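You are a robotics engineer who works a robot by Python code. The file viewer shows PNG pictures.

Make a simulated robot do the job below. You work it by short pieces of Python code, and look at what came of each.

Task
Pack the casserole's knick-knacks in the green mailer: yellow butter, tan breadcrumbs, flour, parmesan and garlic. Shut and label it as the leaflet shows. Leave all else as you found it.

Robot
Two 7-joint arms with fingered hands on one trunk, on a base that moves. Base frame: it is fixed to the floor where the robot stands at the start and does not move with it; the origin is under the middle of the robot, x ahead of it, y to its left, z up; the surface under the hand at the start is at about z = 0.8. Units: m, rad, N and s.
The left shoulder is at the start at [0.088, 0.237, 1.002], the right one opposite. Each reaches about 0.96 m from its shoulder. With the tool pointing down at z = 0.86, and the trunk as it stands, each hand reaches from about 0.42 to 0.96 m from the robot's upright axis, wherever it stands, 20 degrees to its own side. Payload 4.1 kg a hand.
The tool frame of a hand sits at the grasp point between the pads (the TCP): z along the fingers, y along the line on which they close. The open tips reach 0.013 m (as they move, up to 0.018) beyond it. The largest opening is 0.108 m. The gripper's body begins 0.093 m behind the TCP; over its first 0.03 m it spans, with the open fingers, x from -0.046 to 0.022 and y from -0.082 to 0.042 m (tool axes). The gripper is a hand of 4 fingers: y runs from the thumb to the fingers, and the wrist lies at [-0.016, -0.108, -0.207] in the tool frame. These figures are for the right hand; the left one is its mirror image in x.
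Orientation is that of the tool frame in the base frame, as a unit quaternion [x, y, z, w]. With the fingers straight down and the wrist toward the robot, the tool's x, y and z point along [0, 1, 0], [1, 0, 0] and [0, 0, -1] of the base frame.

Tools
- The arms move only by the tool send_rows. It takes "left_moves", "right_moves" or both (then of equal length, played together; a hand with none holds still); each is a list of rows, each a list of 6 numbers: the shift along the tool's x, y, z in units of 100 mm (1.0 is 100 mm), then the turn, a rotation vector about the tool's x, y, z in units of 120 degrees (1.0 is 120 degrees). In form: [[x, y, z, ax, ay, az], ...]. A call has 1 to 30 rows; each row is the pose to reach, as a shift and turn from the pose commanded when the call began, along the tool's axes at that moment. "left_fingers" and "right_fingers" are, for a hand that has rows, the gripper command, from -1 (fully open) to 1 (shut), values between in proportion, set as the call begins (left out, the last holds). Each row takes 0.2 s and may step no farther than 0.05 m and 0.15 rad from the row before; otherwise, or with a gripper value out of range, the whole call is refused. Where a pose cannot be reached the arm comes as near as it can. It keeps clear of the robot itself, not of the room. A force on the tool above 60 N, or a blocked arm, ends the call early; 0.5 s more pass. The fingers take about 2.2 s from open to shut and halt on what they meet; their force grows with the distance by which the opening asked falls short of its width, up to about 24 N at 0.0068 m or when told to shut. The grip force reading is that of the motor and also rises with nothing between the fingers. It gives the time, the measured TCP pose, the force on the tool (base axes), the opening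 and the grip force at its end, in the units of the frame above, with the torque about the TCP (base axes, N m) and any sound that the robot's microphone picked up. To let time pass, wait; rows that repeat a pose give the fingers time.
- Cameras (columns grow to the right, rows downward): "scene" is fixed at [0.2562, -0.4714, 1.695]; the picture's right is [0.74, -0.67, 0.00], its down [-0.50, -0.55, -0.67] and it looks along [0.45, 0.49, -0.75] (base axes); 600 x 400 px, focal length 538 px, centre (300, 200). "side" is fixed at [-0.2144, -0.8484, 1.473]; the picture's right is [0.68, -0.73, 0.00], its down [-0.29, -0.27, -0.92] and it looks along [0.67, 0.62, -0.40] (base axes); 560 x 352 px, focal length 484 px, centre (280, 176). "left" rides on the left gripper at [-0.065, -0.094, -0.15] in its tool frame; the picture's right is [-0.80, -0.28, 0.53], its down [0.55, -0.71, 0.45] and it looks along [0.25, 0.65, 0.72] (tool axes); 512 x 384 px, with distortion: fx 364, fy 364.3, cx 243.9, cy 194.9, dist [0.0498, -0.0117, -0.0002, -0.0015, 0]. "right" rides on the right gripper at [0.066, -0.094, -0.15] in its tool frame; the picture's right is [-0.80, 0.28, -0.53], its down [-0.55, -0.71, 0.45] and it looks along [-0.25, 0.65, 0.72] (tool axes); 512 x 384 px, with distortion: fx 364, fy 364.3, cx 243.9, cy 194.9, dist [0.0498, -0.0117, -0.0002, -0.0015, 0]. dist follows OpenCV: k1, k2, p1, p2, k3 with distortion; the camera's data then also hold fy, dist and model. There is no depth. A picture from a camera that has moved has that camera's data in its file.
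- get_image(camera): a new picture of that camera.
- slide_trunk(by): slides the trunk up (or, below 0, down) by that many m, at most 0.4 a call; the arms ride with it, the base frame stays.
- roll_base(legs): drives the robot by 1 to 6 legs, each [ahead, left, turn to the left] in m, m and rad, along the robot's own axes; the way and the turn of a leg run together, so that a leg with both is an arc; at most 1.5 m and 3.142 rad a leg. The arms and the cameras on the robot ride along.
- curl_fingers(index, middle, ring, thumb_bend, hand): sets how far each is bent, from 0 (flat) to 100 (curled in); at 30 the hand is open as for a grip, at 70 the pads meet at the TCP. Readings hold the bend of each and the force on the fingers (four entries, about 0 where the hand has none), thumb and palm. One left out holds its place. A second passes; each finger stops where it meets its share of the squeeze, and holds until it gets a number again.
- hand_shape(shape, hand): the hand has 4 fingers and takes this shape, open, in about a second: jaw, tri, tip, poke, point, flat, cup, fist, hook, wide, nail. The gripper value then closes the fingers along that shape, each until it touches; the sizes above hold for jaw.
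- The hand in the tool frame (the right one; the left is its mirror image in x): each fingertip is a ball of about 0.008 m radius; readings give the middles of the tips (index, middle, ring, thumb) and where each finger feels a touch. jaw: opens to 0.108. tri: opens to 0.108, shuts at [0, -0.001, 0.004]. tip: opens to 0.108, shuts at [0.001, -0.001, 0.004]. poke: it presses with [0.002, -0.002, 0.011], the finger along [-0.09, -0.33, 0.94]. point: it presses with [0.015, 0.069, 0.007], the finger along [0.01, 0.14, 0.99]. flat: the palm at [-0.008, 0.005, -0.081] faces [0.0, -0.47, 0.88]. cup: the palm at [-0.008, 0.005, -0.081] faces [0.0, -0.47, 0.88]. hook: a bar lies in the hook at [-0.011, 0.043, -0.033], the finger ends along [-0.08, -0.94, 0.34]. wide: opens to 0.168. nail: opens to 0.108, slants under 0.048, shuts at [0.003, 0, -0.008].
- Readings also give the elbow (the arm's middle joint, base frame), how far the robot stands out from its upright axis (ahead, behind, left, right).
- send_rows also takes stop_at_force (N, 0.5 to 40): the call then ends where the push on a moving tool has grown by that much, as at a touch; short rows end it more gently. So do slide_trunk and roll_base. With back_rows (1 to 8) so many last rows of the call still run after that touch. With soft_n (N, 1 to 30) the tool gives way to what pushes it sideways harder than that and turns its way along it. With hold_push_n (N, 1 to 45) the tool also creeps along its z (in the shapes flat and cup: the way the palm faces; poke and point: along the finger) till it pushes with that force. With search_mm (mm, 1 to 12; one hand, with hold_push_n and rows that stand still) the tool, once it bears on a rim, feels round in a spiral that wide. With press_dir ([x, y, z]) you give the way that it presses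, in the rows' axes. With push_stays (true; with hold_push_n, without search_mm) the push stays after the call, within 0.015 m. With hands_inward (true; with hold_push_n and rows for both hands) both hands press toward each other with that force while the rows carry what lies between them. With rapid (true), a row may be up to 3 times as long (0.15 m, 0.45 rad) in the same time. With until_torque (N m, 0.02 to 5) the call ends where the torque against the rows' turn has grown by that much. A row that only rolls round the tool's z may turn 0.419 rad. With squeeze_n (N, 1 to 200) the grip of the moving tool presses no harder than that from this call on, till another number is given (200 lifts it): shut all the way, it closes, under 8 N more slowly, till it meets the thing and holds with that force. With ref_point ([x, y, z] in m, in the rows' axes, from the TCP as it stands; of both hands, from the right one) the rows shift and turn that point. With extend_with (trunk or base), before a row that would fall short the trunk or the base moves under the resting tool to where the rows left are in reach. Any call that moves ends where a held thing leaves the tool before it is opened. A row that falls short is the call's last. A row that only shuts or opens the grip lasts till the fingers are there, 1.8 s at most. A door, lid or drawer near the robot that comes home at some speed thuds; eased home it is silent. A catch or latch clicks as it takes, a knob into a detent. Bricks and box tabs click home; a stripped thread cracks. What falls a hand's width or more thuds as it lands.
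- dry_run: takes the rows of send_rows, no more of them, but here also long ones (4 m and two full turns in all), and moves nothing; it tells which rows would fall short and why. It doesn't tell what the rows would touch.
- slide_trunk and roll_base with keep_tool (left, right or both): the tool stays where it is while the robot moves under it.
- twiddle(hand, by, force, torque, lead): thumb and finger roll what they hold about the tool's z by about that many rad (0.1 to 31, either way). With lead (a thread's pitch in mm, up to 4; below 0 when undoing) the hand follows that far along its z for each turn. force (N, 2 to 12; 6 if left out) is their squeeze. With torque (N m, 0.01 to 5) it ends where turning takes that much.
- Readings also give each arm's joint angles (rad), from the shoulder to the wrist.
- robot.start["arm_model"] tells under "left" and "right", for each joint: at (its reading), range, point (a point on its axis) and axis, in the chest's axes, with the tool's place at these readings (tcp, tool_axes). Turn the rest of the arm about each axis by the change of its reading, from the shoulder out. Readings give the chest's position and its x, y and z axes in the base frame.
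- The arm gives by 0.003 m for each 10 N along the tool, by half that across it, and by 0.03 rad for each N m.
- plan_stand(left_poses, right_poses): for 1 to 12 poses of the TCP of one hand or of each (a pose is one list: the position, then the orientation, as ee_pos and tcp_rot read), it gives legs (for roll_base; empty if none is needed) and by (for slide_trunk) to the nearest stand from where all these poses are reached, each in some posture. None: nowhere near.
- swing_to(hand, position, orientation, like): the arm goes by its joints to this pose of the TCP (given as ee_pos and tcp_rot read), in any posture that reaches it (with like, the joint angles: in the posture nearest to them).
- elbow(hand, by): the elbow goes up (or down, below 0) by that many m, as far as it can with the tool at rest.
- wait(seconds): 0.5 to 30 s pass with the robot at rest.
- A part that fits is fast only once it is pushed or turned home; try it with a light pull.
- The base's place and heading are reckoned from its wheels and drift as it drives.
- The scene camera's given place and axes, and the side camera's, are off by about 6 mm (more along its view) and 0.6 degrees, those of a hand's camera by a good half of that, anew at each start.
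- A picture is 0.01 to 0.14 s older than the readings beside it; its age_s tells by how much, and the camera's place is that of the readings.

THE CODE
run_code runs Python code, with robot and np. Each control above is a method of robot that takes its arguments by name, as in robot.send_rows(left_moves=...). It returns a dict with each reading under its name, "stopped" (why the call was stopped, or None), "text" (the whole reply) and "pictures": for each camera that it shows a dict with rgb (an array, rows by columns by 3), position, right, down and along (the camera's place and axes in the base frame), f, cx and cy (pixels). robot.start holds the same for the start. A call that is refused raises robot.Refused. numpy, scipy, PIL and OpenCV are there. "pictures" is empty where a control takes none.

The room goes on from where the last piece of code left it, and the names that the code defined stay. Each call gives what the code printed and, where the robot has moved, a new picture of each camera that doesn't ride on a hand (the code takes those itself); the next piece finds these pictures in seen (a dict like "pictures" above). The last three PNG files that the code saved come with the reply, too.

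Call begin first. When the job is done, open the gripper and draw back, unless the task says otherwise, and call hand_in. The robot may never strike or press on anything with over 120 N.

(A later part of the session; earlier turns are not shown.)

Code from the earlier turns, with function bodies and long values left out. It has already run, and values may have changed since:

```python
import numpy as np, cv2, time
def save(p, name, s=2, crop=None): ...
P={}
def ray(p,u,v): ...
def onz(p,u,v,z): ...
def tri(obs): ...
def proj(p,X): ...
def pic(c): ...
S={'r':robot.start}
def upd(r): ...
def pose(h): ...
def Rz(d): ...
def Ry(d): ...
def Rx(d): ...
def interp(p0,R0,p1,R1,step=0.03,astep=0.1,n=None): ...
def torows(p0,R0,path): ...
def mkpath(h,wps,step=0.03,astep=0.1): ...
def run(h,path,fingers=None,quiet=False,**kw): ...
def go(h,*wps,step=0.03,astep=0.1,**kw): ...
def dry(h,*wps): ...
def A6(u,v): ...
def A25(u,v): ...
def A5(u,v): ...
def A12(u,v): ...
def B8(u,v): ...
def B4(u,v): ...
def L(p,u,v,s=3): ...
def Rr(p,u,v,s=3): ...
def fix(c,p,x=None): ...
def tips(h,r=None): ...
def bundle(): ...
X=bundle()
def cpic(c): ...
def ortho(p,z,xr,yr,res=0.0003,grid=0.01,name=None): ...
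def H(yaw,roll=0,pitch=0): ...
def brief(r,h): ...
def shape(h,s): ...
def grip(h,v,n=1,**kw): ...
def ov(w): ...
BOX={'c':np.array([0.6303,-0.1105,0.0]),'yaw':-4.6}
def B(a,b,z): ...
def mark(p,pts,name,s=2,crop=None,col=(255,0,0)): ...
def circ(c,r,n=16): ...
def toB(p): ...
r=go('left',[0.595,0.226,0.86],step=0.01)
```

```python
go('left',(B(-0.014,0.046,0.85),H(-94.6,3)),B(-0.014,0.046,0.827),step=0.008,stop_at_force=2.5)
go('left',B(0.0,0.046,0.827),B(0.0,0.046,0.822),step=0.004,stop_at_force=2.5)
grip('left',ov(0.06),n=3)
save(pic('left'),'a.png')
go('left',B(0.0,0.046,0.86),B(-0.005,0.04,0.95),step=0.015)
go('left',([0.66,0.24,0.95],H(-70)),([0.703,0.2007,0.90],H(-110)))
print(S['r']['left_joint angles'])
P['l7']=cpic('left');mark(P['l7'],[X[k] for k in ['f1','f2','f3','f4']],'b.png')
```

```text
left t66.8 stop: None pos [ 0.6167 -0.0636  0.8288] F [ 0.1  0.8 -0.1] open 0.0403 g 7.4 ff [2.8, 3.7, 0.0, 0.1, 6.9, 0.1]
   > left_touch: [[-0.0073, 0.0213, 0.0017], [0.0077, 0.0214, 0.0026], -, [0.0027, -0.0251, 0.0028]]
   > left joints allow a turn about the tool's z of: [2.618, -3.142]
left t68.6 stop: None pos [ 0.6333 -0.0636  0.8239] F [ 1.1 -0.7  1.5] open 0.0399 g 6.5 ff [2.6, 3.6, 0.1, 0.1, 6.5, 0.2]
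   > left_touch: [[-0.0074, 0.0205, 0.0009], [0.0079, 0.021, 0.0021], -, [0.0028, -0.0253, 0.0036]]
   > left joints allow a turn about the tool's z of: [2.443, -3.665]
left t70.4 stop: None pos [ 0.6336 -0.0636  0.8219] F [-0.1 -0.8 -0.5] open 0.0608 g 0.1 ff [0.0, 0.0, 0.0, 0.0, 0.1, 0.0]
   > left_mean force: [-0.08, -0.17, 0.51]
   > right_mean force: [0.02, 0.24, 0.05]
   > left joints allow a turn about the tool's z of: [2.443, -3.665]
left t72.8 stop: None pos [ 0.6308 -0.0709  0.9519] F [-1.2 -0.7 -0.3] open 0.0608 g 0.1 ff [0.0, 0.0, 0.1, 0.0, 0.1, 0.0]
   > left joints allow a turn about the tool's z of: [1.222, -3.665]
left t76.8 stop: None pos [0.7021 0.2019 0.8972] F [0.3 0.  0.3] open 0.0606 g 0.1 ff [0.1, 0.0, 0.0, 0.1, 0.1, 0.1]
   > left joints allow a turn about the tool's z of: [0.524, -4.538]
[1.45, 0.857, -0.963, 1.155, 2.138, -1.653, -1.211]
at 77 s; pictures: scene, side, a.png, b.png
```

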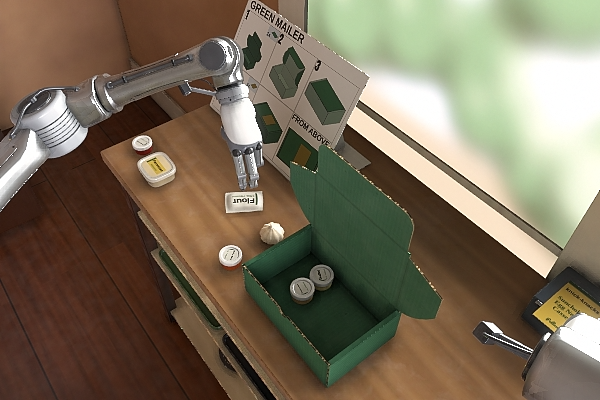

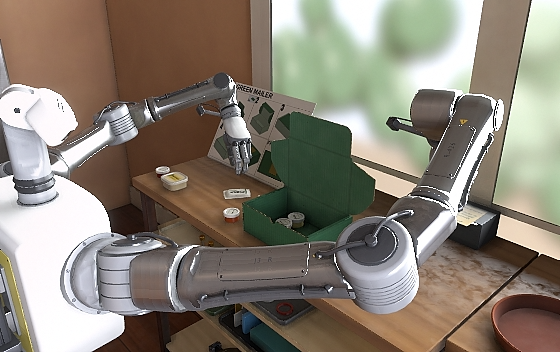

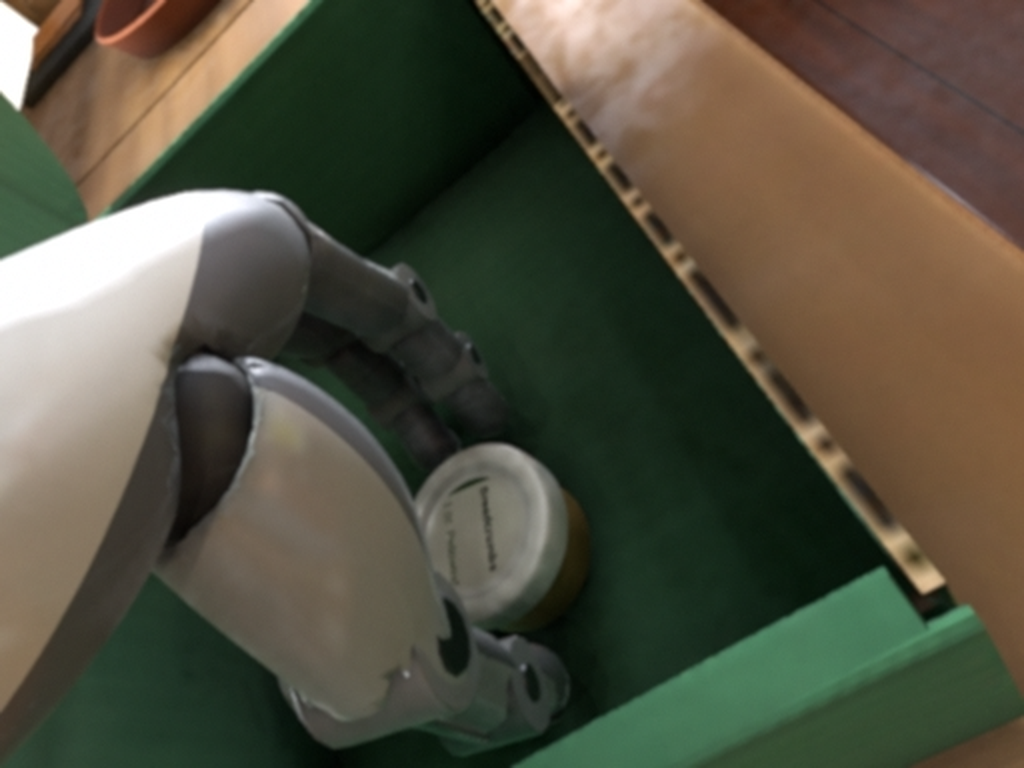

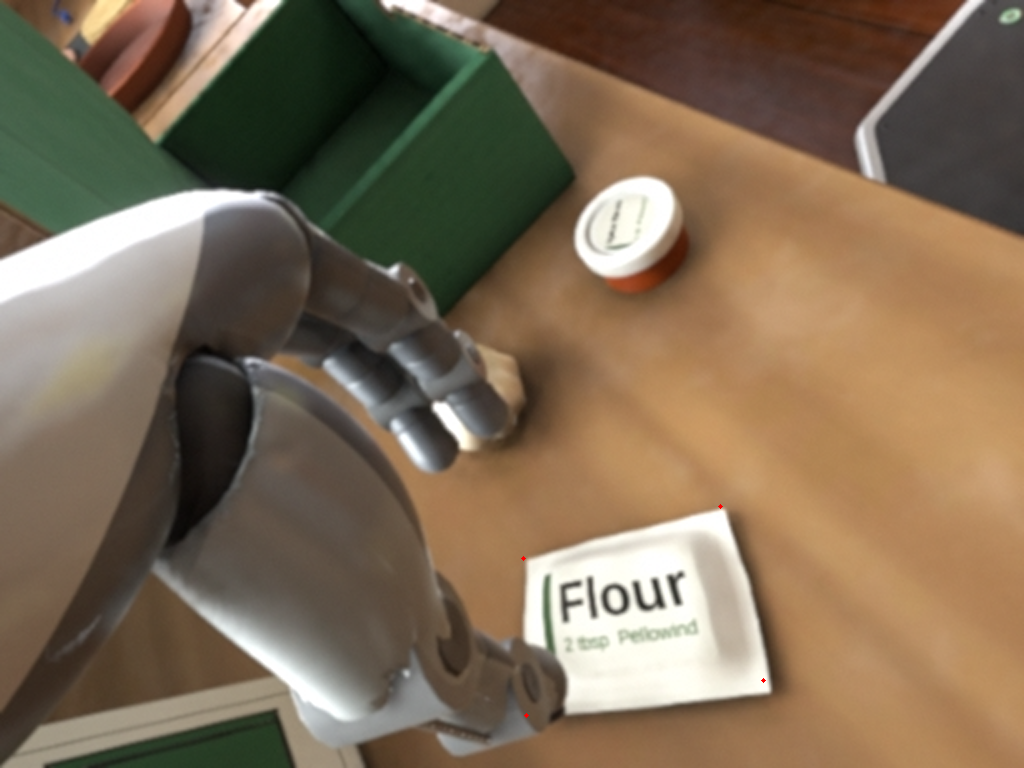

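```python
fc=np.array([0.7035,0.2025])
go('left',([*fc,0.86],H(-127)),[*fc,0.83],fingers=ov(0.078))
save(pic('left'),'a.png')
go('left',[*fc,0.80],step=0.003,stop_at_force=2.5)
print(tips('left'))
save(pic('left'),'b.png')
```

```text
left t78.2 stop: None pos [0.7034 0.2037 0.831 ] F [-0.3  0.4 -0.7] open 0.0788 g 0.0 ff [0.0, 0.0, 0.0, 0.1, 0.0, 0.0]
   > left joints allow a turn about the tool's z of: [0.524, -4.363]
left t80.4 stop: stopped in row 8 (left hand): the force on the tool changed by as much as was asked; the commanded pose now lies on the row's line, as far along as the tool got pos [0.7045 0.2015 0.8122] F [-1.  -0.6  1.2] open 0.0788 g 0.0 ff [0.1, 0.2, 0.0, 0.0, 0.1, 0.0]
   > left joints allow a turn about the tool's z of: [1.396, -4.363]
   > stopped in row 8 (left hand): the force on the tool changed by as much as was asked; the commanded pose now lies on the row's line, as far along as the tool got
  !! off target 0.0123 m 0.002 rad
[[0.6694 0.1705 0.8077]
 [0.6843 0.1573 0.8087]
 [0.7311 0.1916 0.8717]
 [0.7365 0.237  0.8091]]
at 80 s; pictures: scene, side, a.png, b.png
```

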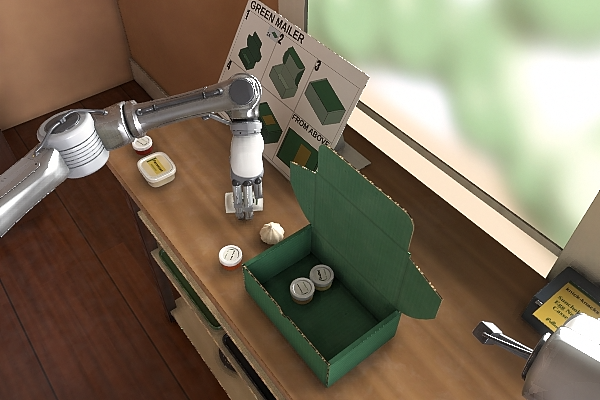

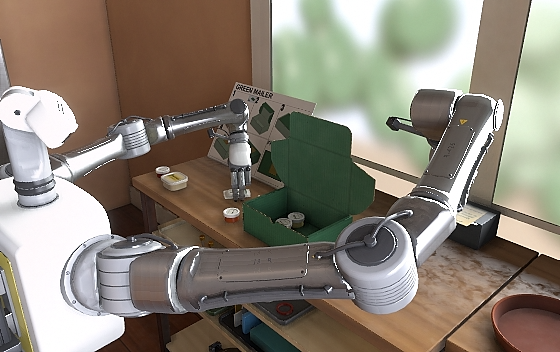

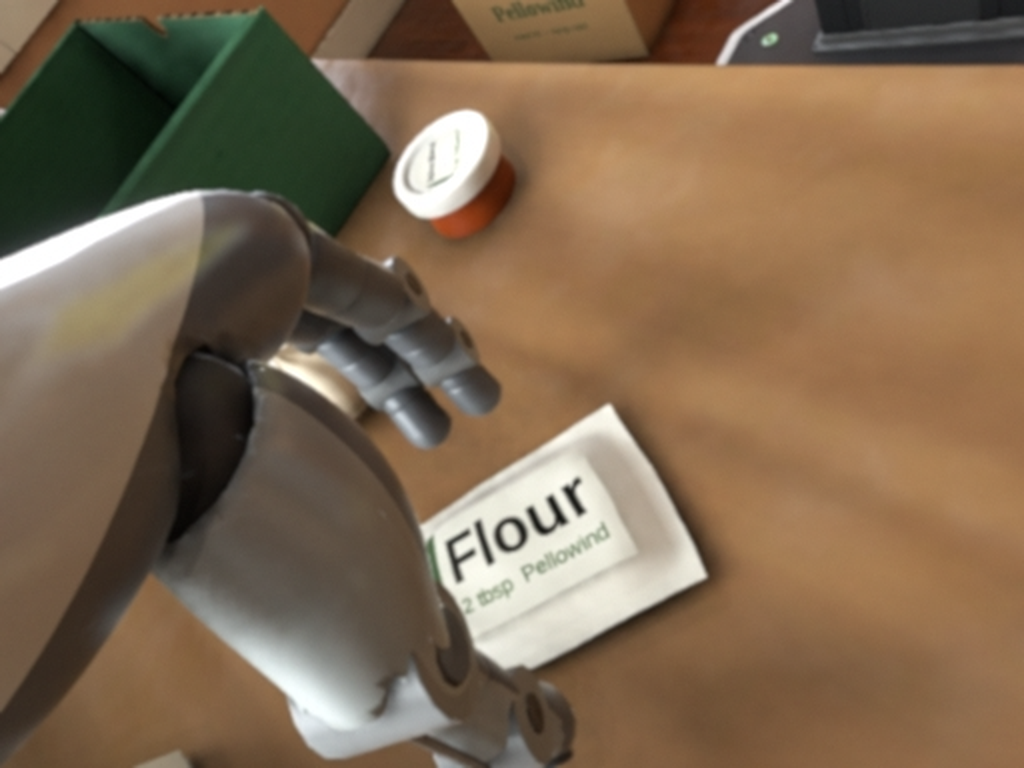

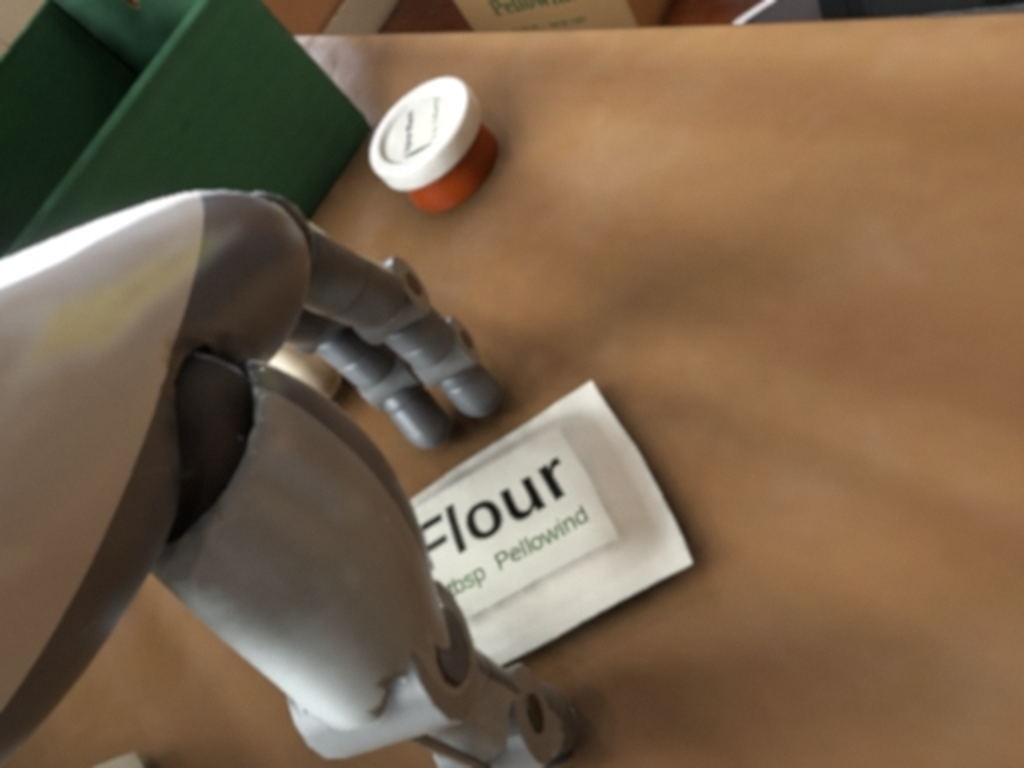

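```python
r=grip('left',1,n=3,squeeze_n=6)
print(np.array(r['left_fingertips']))
save(pic('left'),'a.png')
p,R=pose('left')
r=go('left',p+[0,0,0.012],p+[0,0,0.03],step=0.005)
save(pic('left'),'b.png')
```

```text
left t82.5 stop: None pos [0.703  0.2005 0.8142] F [-0.2 -0.9  1.1] open 0.0263 g 0.0 ff [0.0, 0.5, 0.0, 0.0, 0.1, 0.1]
   > left_mean force: [-0.26, -0.01, 0.22]
   > left_touch: [-, [0.0146, 0.0181, 0.0141], -, -]
   > right_mean force: [0.05, -0.19, 0.04]
   > left joints allow a turn about the tool's z of: [1.396, -4.363]
[[-0.0096  0.0182  0.0045]
 [ 0.0099  0.0192  0.0068]
 [ 0.0271 -0.0081 -0.0596]
 [ 0.0029 -0.03    0.0038]]
left t85.0 stop: None pos [0.7033 0.2034 0.8428] F [-1.3 -0.3 -0.1] open 0.0008 g 5.9 ff [0.0, 0.0, 0.1, 0.1, 0.1, 0.1]
   > left joints allow a turn about the tool's z of: [0.524, -4.887]
at 85 s; pictures: scene, side, a.png, b.png
```

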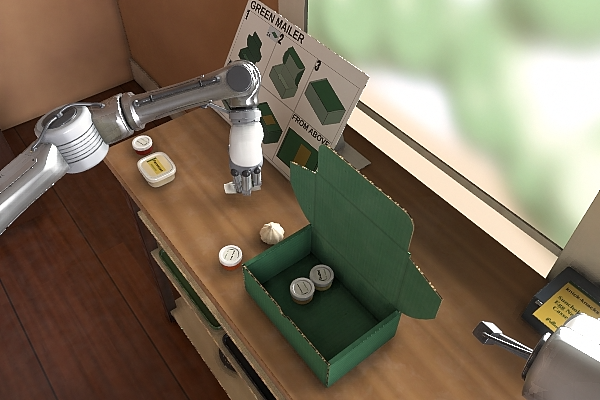

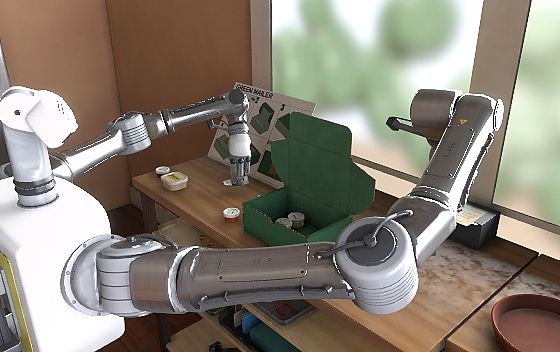

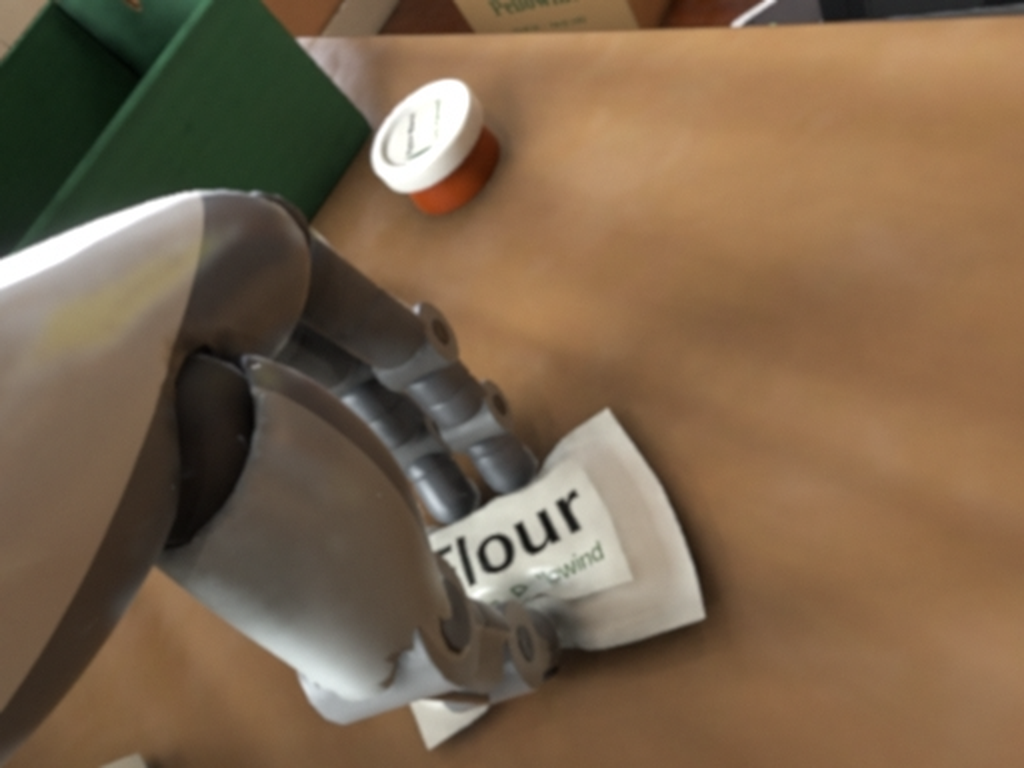

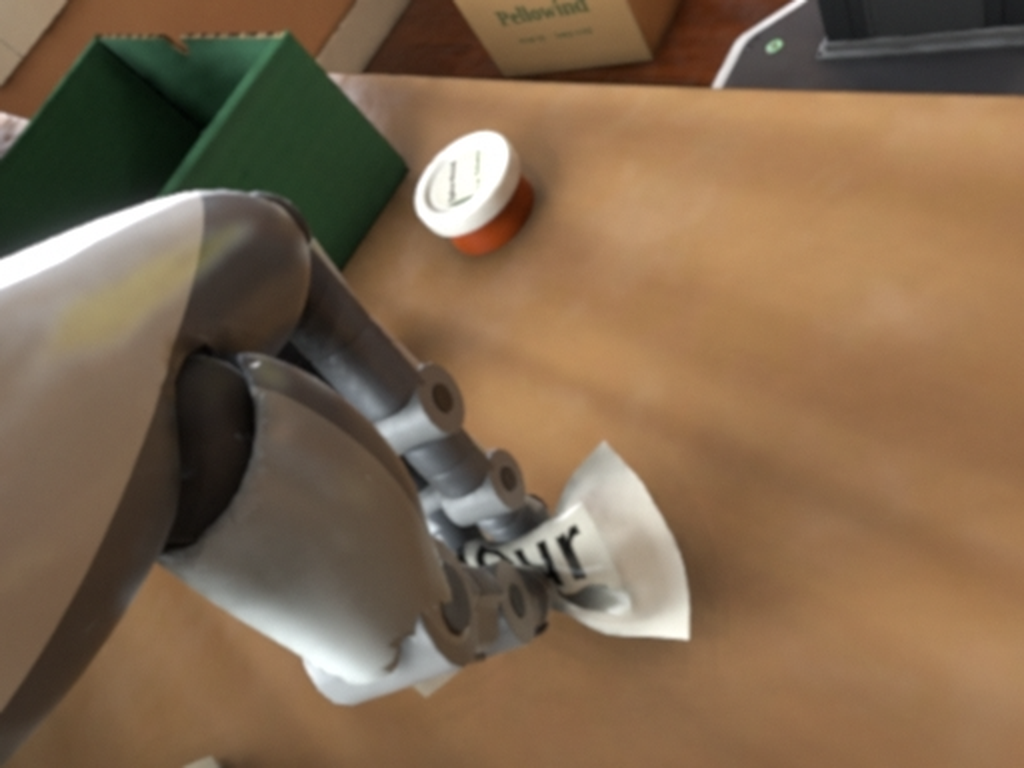

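```python
p,R=pose('left')
r=go('left',p+[0,0,0.03],step=0.008)
save(pic('left'),'a.png')
save(pic('side'),'b.png',8,(190,130,300,230))
s_=cpic('scene')
print('butter',toB(onz(s_,322,274,0.831)),'crumbs',toB(onz(s_,302,287,0.831)))
```

```text
left t87.1 stop: None pos [0.7034 0.201  0.8742] F [ 0.3  0.1 -0.4] open 0.0 g 5.6 ff [0.1, 0.0, 0.0, 0.0, 0.0, 0.0]
   > left joints allow a turn about the tool's z of: [0.349, -4.887]
butter [0.049  0.0477 0.831 ] crumbs [0.0004 0.0481 0.831 ]
at 88 s; pictures: scene, side, a.png, b.png
```

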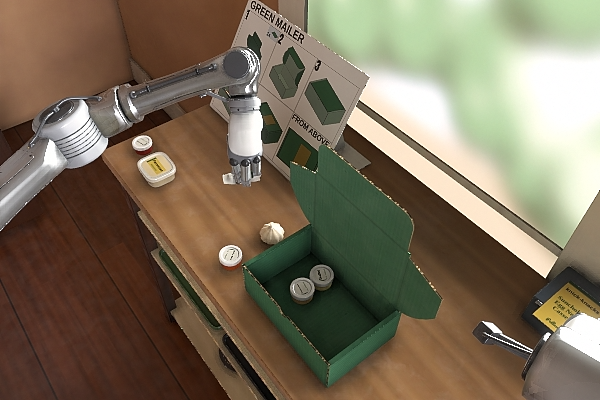

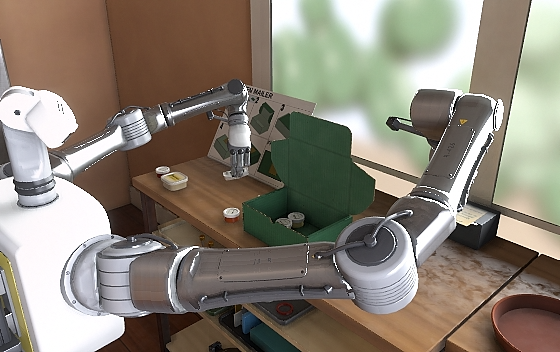

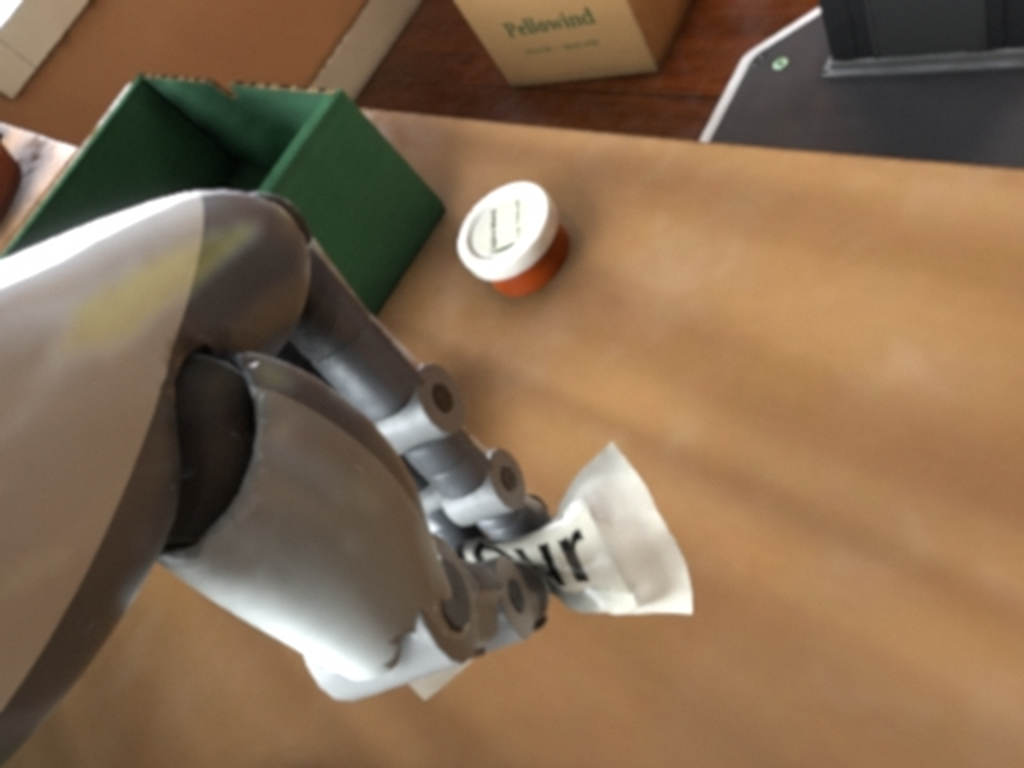

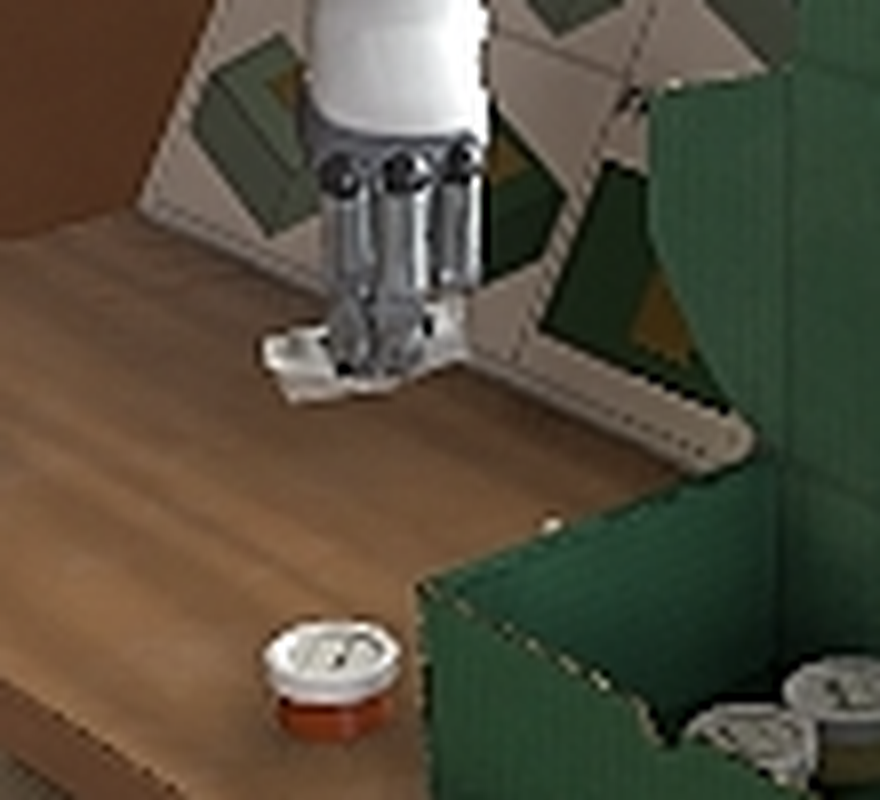

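```python
go('left',[0.68,0.19,0.90],([0.63,0.1,0.93],H(-105)),(B(0.0,0.04,0.93),H(-94.6,3)),(B(0.02,0.045,0.862),H(-94.6,5)),step=0.015,astep=0.06)
mark(cpic('left'),circ(B(0.049,0.048,0.831),0.023)+circ(B(0,0.048,0.831),0.023),'a.png')
```

```text
left t96.3 stop: None pos [ 0.6528 -0.0661  0.8587] F [-0.2 -0.4 -0.3] open 0.0 g 5.9 ff [0.0, 0.0, 0.0, 0.0, 0.0, 0.0]
   > left joints allow a turn about the tool's z of: [1.396, -3.665]
at 96 s; pictures: scene, side, a.png
```

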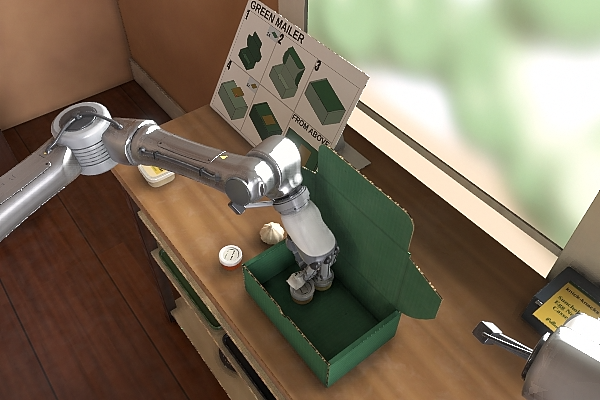

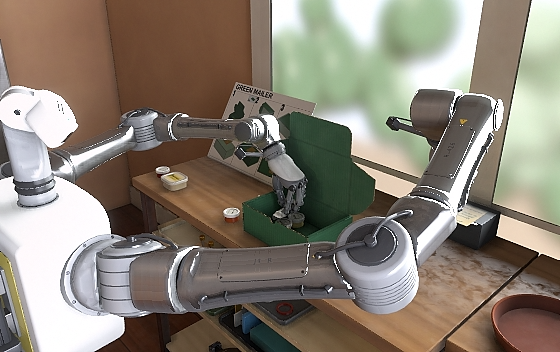

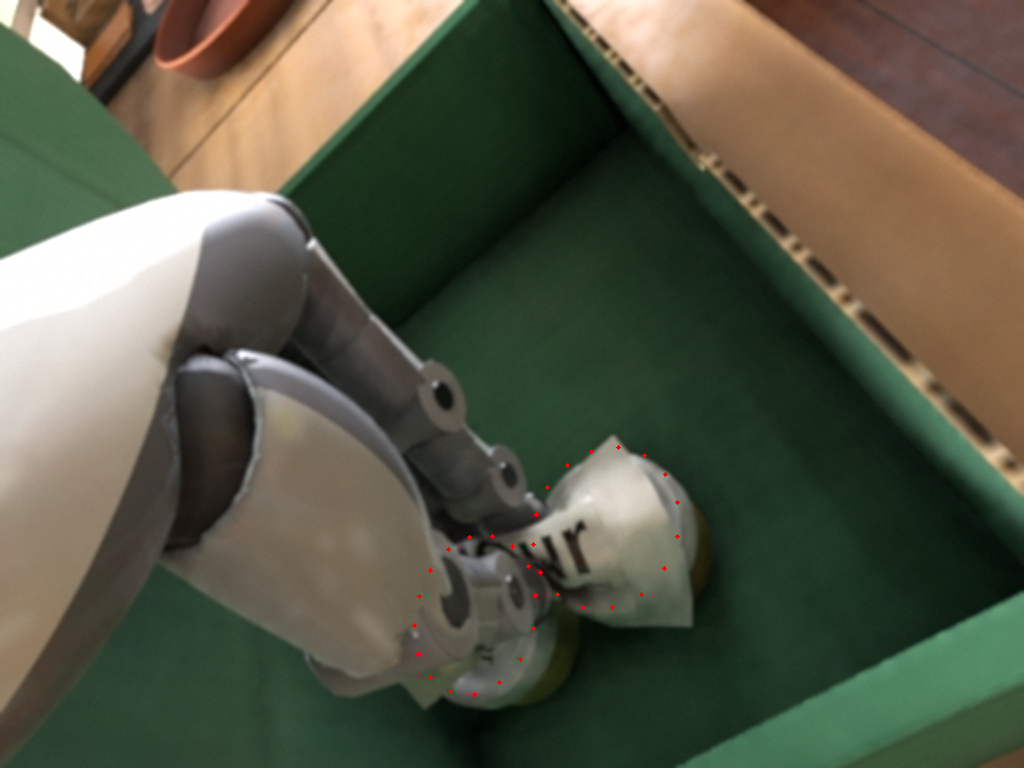

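```python
go('left',(B(0.025,0.047,0.848),H(-94.6,5)),step=0.004,stop_at_force=2)
grip('left',ov(0.035),n=3)
save(pic('left'),'a.png')
grip('left',ov(0.068),n=3)
go('left',B(0.022,0.045,0.88),B(0.0,0.04,0.95),step=0.012)
save(pic('left'),'b.png')
```

```text
left t97.7 stop: None pos [ 0.6591 -0.0686  0.8502] F [ 0.1 -0.2  0.7] open 0.0 g 5.6 ff [0.0, 0.1, 0.0, 0.0, 0.0, 0.1]
   > left joints allow a turn about the tool's z of: [1.396, -3.84]
left t99.2 stop: None pos [ 0.6592 -0.0685  0.8501] F [-1.1 -0.9 -0.1] open 0.036 g 0.0 ff [0.1, 0.1, 0.1, 0.0, 0.0, 0.0]
   > left_mean force: [-0.06, -0.28, 0.23]
   > right_mean force: [-0.16, -0.06, -0.09]
   > left joints allow a turn about the tool's z of: [1.396, -3.84]
left t100.6 stop: None pos [ 0.6592 -0.0685  0.8501] F [ 0.1 -0.3  0. ] open 0.067 g 0.1 ff [0.0, 0.1, 0.0, 0.1, 0.1, 0.0]
   > left_mean force: [-0.15, -0.11, 0.08]
   > right_mean force: [0.19, 0.28, 0.32]
   > left joints allow a turn about the tool's z of: [1.396, -3.84]
left t103.1 stop: None pos [ 0.6332 -0.0696  0.9478] F [0.1 0.4 0. ] open 0.067 g 0.1 ff [0.0, 0.0, 0.0, 0.0, 0.1, 0.1]
   > left joints allow a turn about the tool's z of: [1.396, -3.665]
at 103 s; pictures: scene, side, a.png, b.png
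```

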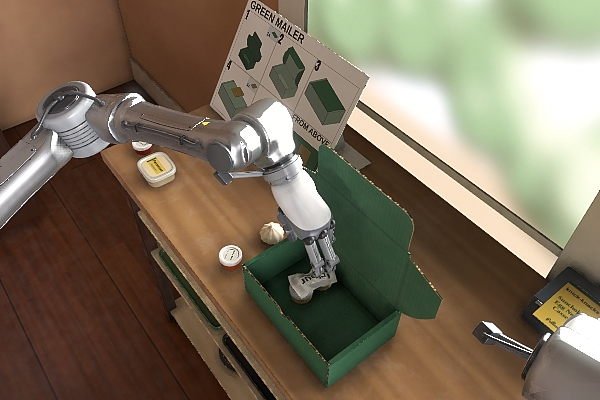

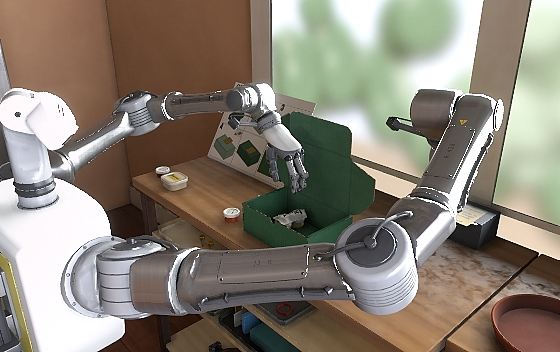

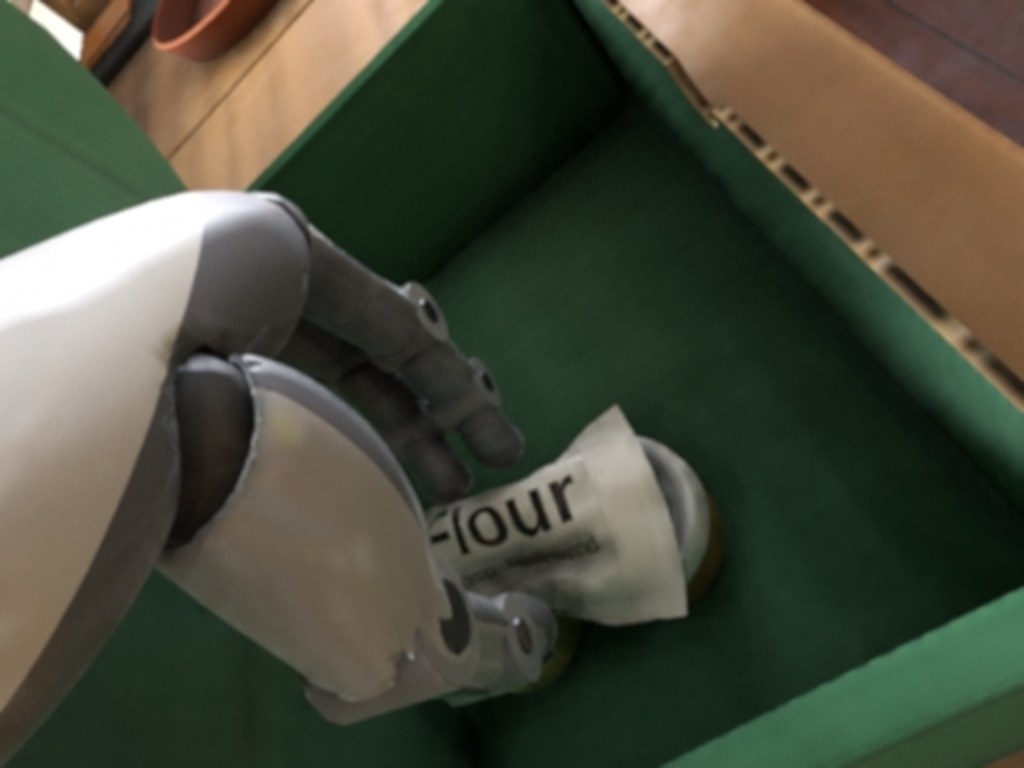

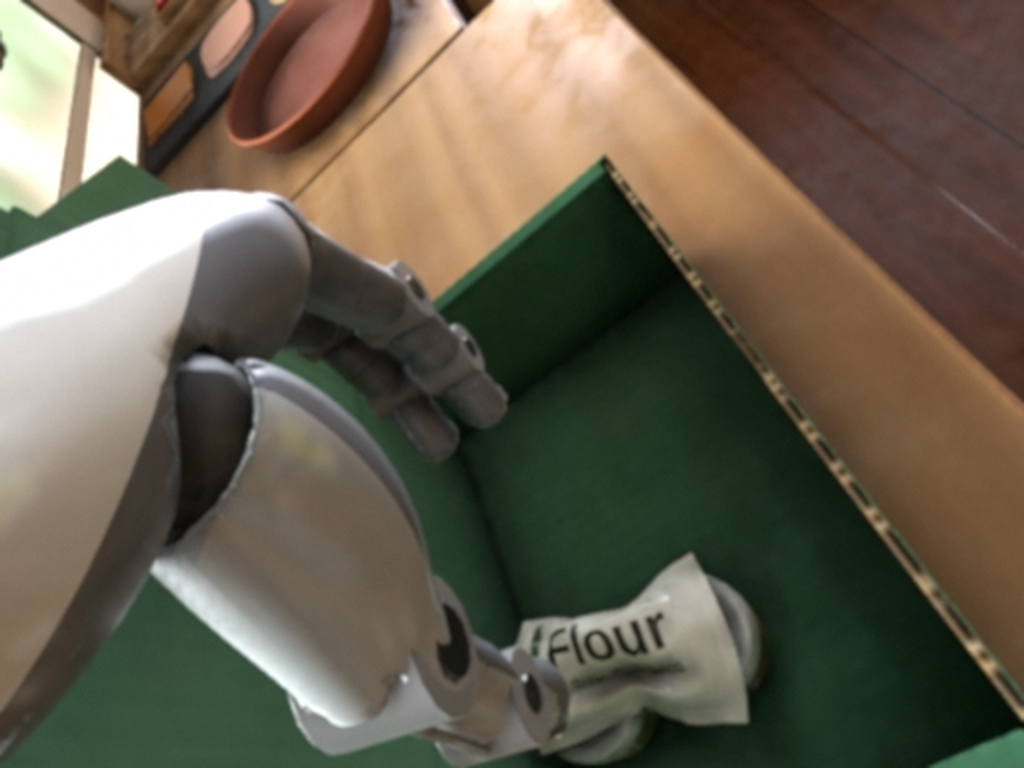

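```python
tc=np.array([0.609,0.400])
go('left',([0.60,0.15,0.96],H(-55)),([*tc,0.94],H(-5)),[*tc,0.88],fingers=ov(0.098))
print(S['r']['left_joint angles'])
P['l8']=cpic('left')
rect=lambda c,a,b,yaw:[np.array(c)+Rz(yaw).apply([i*a/2,j*b/2,0]) for i in(-1,0,1) for j in(-1,0,1)]
mark(P['l8'],rect([*tc,0.835],0.071,0.083,-5),'a.png')
```

```text
left t107.5 stop: None pos [0.6103 0.3999 0.8796] F [0.  0.5 0.2] open 0.1002 g 0.2 ff [0.0, 0.0, 0.0, 0.1, 0.0, 0.1]
   > left joints allow a turn about the tool's z of: [3.491, -2.269]
[1.363, 1.665, -1.344, 2.142, 1.283, -0.925, 0.866]
at 108 s; pictures: scene, side, a.png
```

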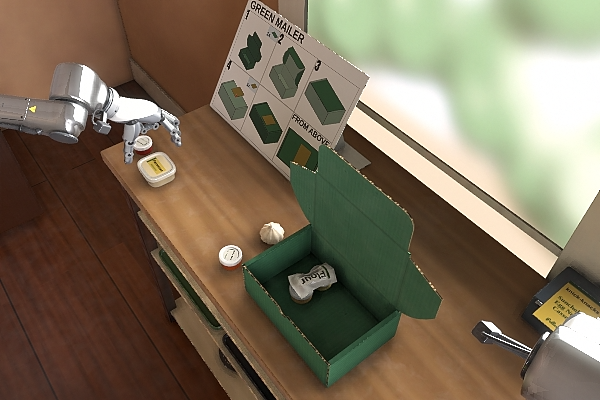

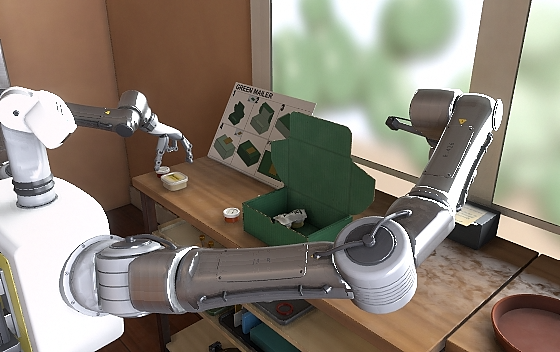

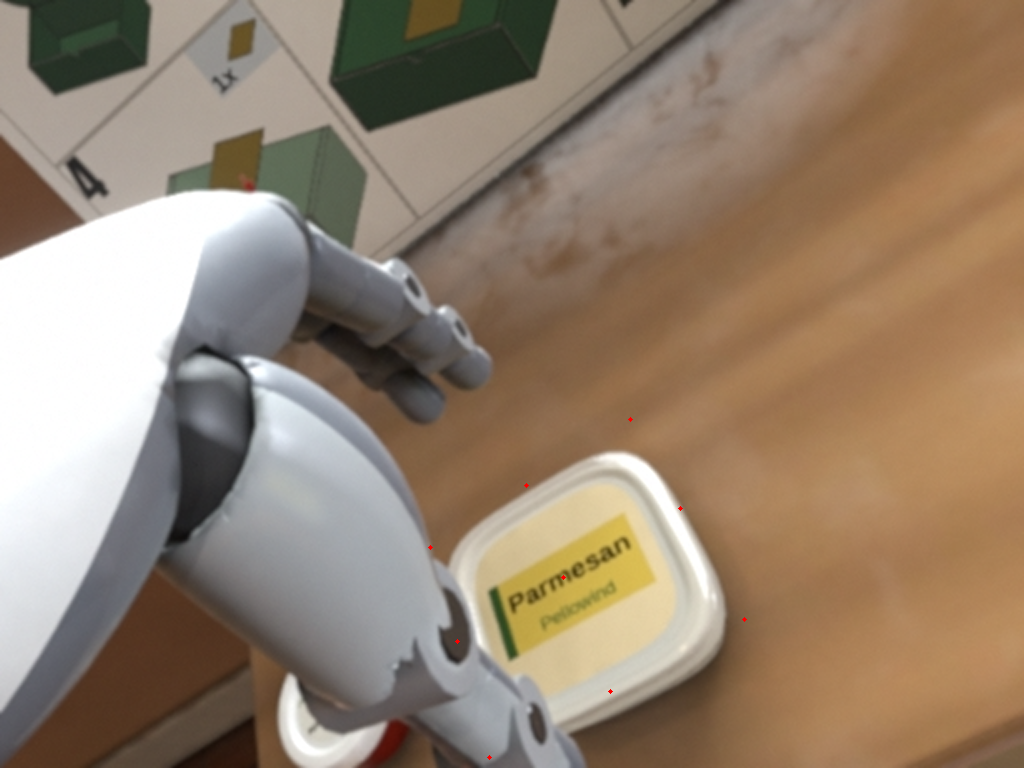

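```python
tc=np.array([0.6085,0.399])
go('left',([*tc,0.85],H(-5)),[*tc,0.826],step=0.008,stop_at_force=4)
r=grip('left',1,n=4,squeeze_n=9)
print(np.array(r['left_fingertips']))
r=go('left',[*tc,0.87],step=0.008)
save(pic('left'),'a.png')
dry('left',[0.6,0.38,0.95],(B(-0.012,-0.04,0.95),H(-4.6)),B(-0.012,-0.04,0.828))
```

```text
left t110.2 stop: None pos [0.6082 0.4034 0.8272] F [ 0.5  0.3 -0.2] open 0.1002 g 0.0 ff [0.0, 0.1, 0.0, 0.1, 0.1, 0.0]
   > left joints allow a turn about the tool's z of: [3.665, -2.269]
  !! off target 0.0046 m 0.004 rad
left t112.9 stop: None pos [0.6077 0.4033 0.8274] F [-0.5  0.3 -0.1] open 0.0704 g 9.2 ff [3.9, 4.5, 0.1, 0.0, 8.9, 0.0]
   > left_mean force: [-0.14, -0.02, -0.13]
   > left_touch: [[-0.0101, 0.0352, 0.0029], [0.0098, 0.0347, 0.002], -, [0.0042, -0.0391, 0.003]]
   > right_mean force: [0.01, 0.15, 0.07]
   > left joints allow a turn about the tool's z of: [3.665, -2.269]
[[-0.0102  0.0402  0.0038]
 [ 0.0087  0.0409  0.004 ]
 [ 0.0271 -0.0048 -0.0698]
 [ 0.0052 -0.0451  0.0036]]
left t114.6 stop: None pos [0.6092 0.3972 0.8687] F [ 0.5  0.4 -0.7] open 0.071 g 8.9 ff [3.9, 4.3, 0.0, 0.0, 8.6, 0.1]
   > left_touch: [[-0.0093, 0.0356, 0.0036], [0.0093, 0.0358, 0.0016], -, [0.0053, -0.0397, 0.0031]]
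   > left joints allow a turn about the tool's z of: [3.491, -2.269]
every row is in reach
left fingertips at the last pose, as now bent (base frame): [[0.653, -0.164, 0.824], [0.656, -0.145, 0.825], [0.613, -0.123, 0.9], [0.57, -0.142, 0.826]]
at 115 s; pictures: scene, side, a.png
```

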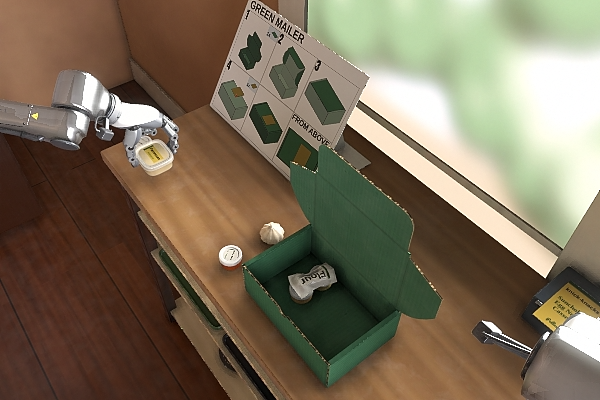

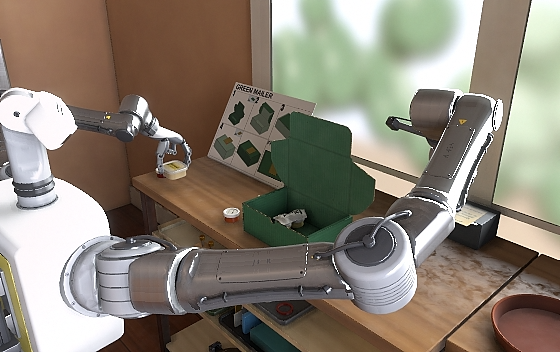

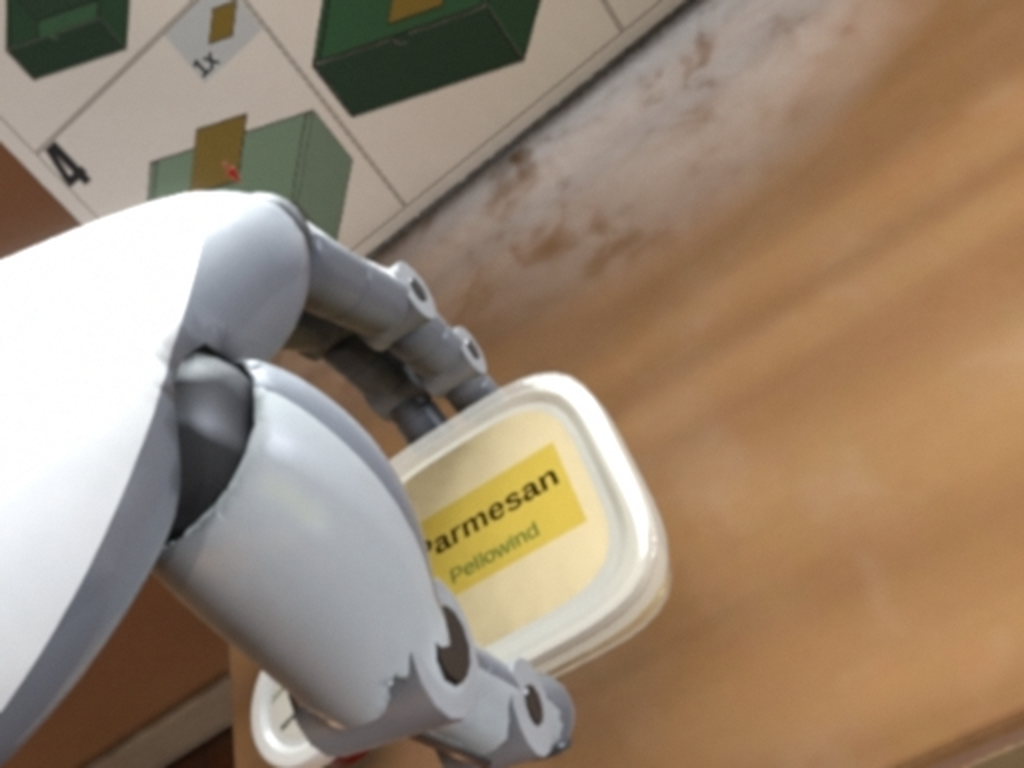

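```python
go('left',[0.6,0.38,0.95],(B(-0.012,-0.03,0.95),H(-4.6)),step=0.025)
go('left',B(-0.008,-0.03,0.87),step=0.01,stop_at_force=3)
print(S['r']['left_joint angles'],toB(pose('left')[0]))
save(pic('left'),'a.png')
save(pic('scene'),'b.png',4,(180,120,460,400))
```

```text
left t120.2 stop: None pos [ 0.6171 -0.1388  0.9525] F [0.3 0.  0. ] open 0.0676 g 8.9 ff [4.2, 3.6, 0.0, 0.0, 8.7, 0.0]
   > left_touch: [[-0.009, 0.0352, 0.0013], [0.0096, 0.0356, 0.0017], -, [0.0049, -0.0392, 0.0029]]
   > left joints allow a turn about the tool's z of: [2.443, -1.571]
left t124.2 stop: None pos [ 0.6187 -0.1428  0.8687] F [ 0.2 -0.4  0. ] open 0.0685 g 9.1 ff [4.1, 3.1, 0.0, 0.0, 8.2, 0.0]
   > left_touch: [[-0.0087, 0.0353, 0.002], [0.0086, 0.0361, 0.0016], -, [0.0043, -0.0381, 0.0026]]
   > left joints allow a turn about the tool's z of: [2.618, -1.745]
[1.759, 0.429, -1.447, 1.805, 1.096, -1.435, 1.731] [-0.009  -0.0331  0.8687]
at 124 s; pictures: scene, side, a.png, b.png
```

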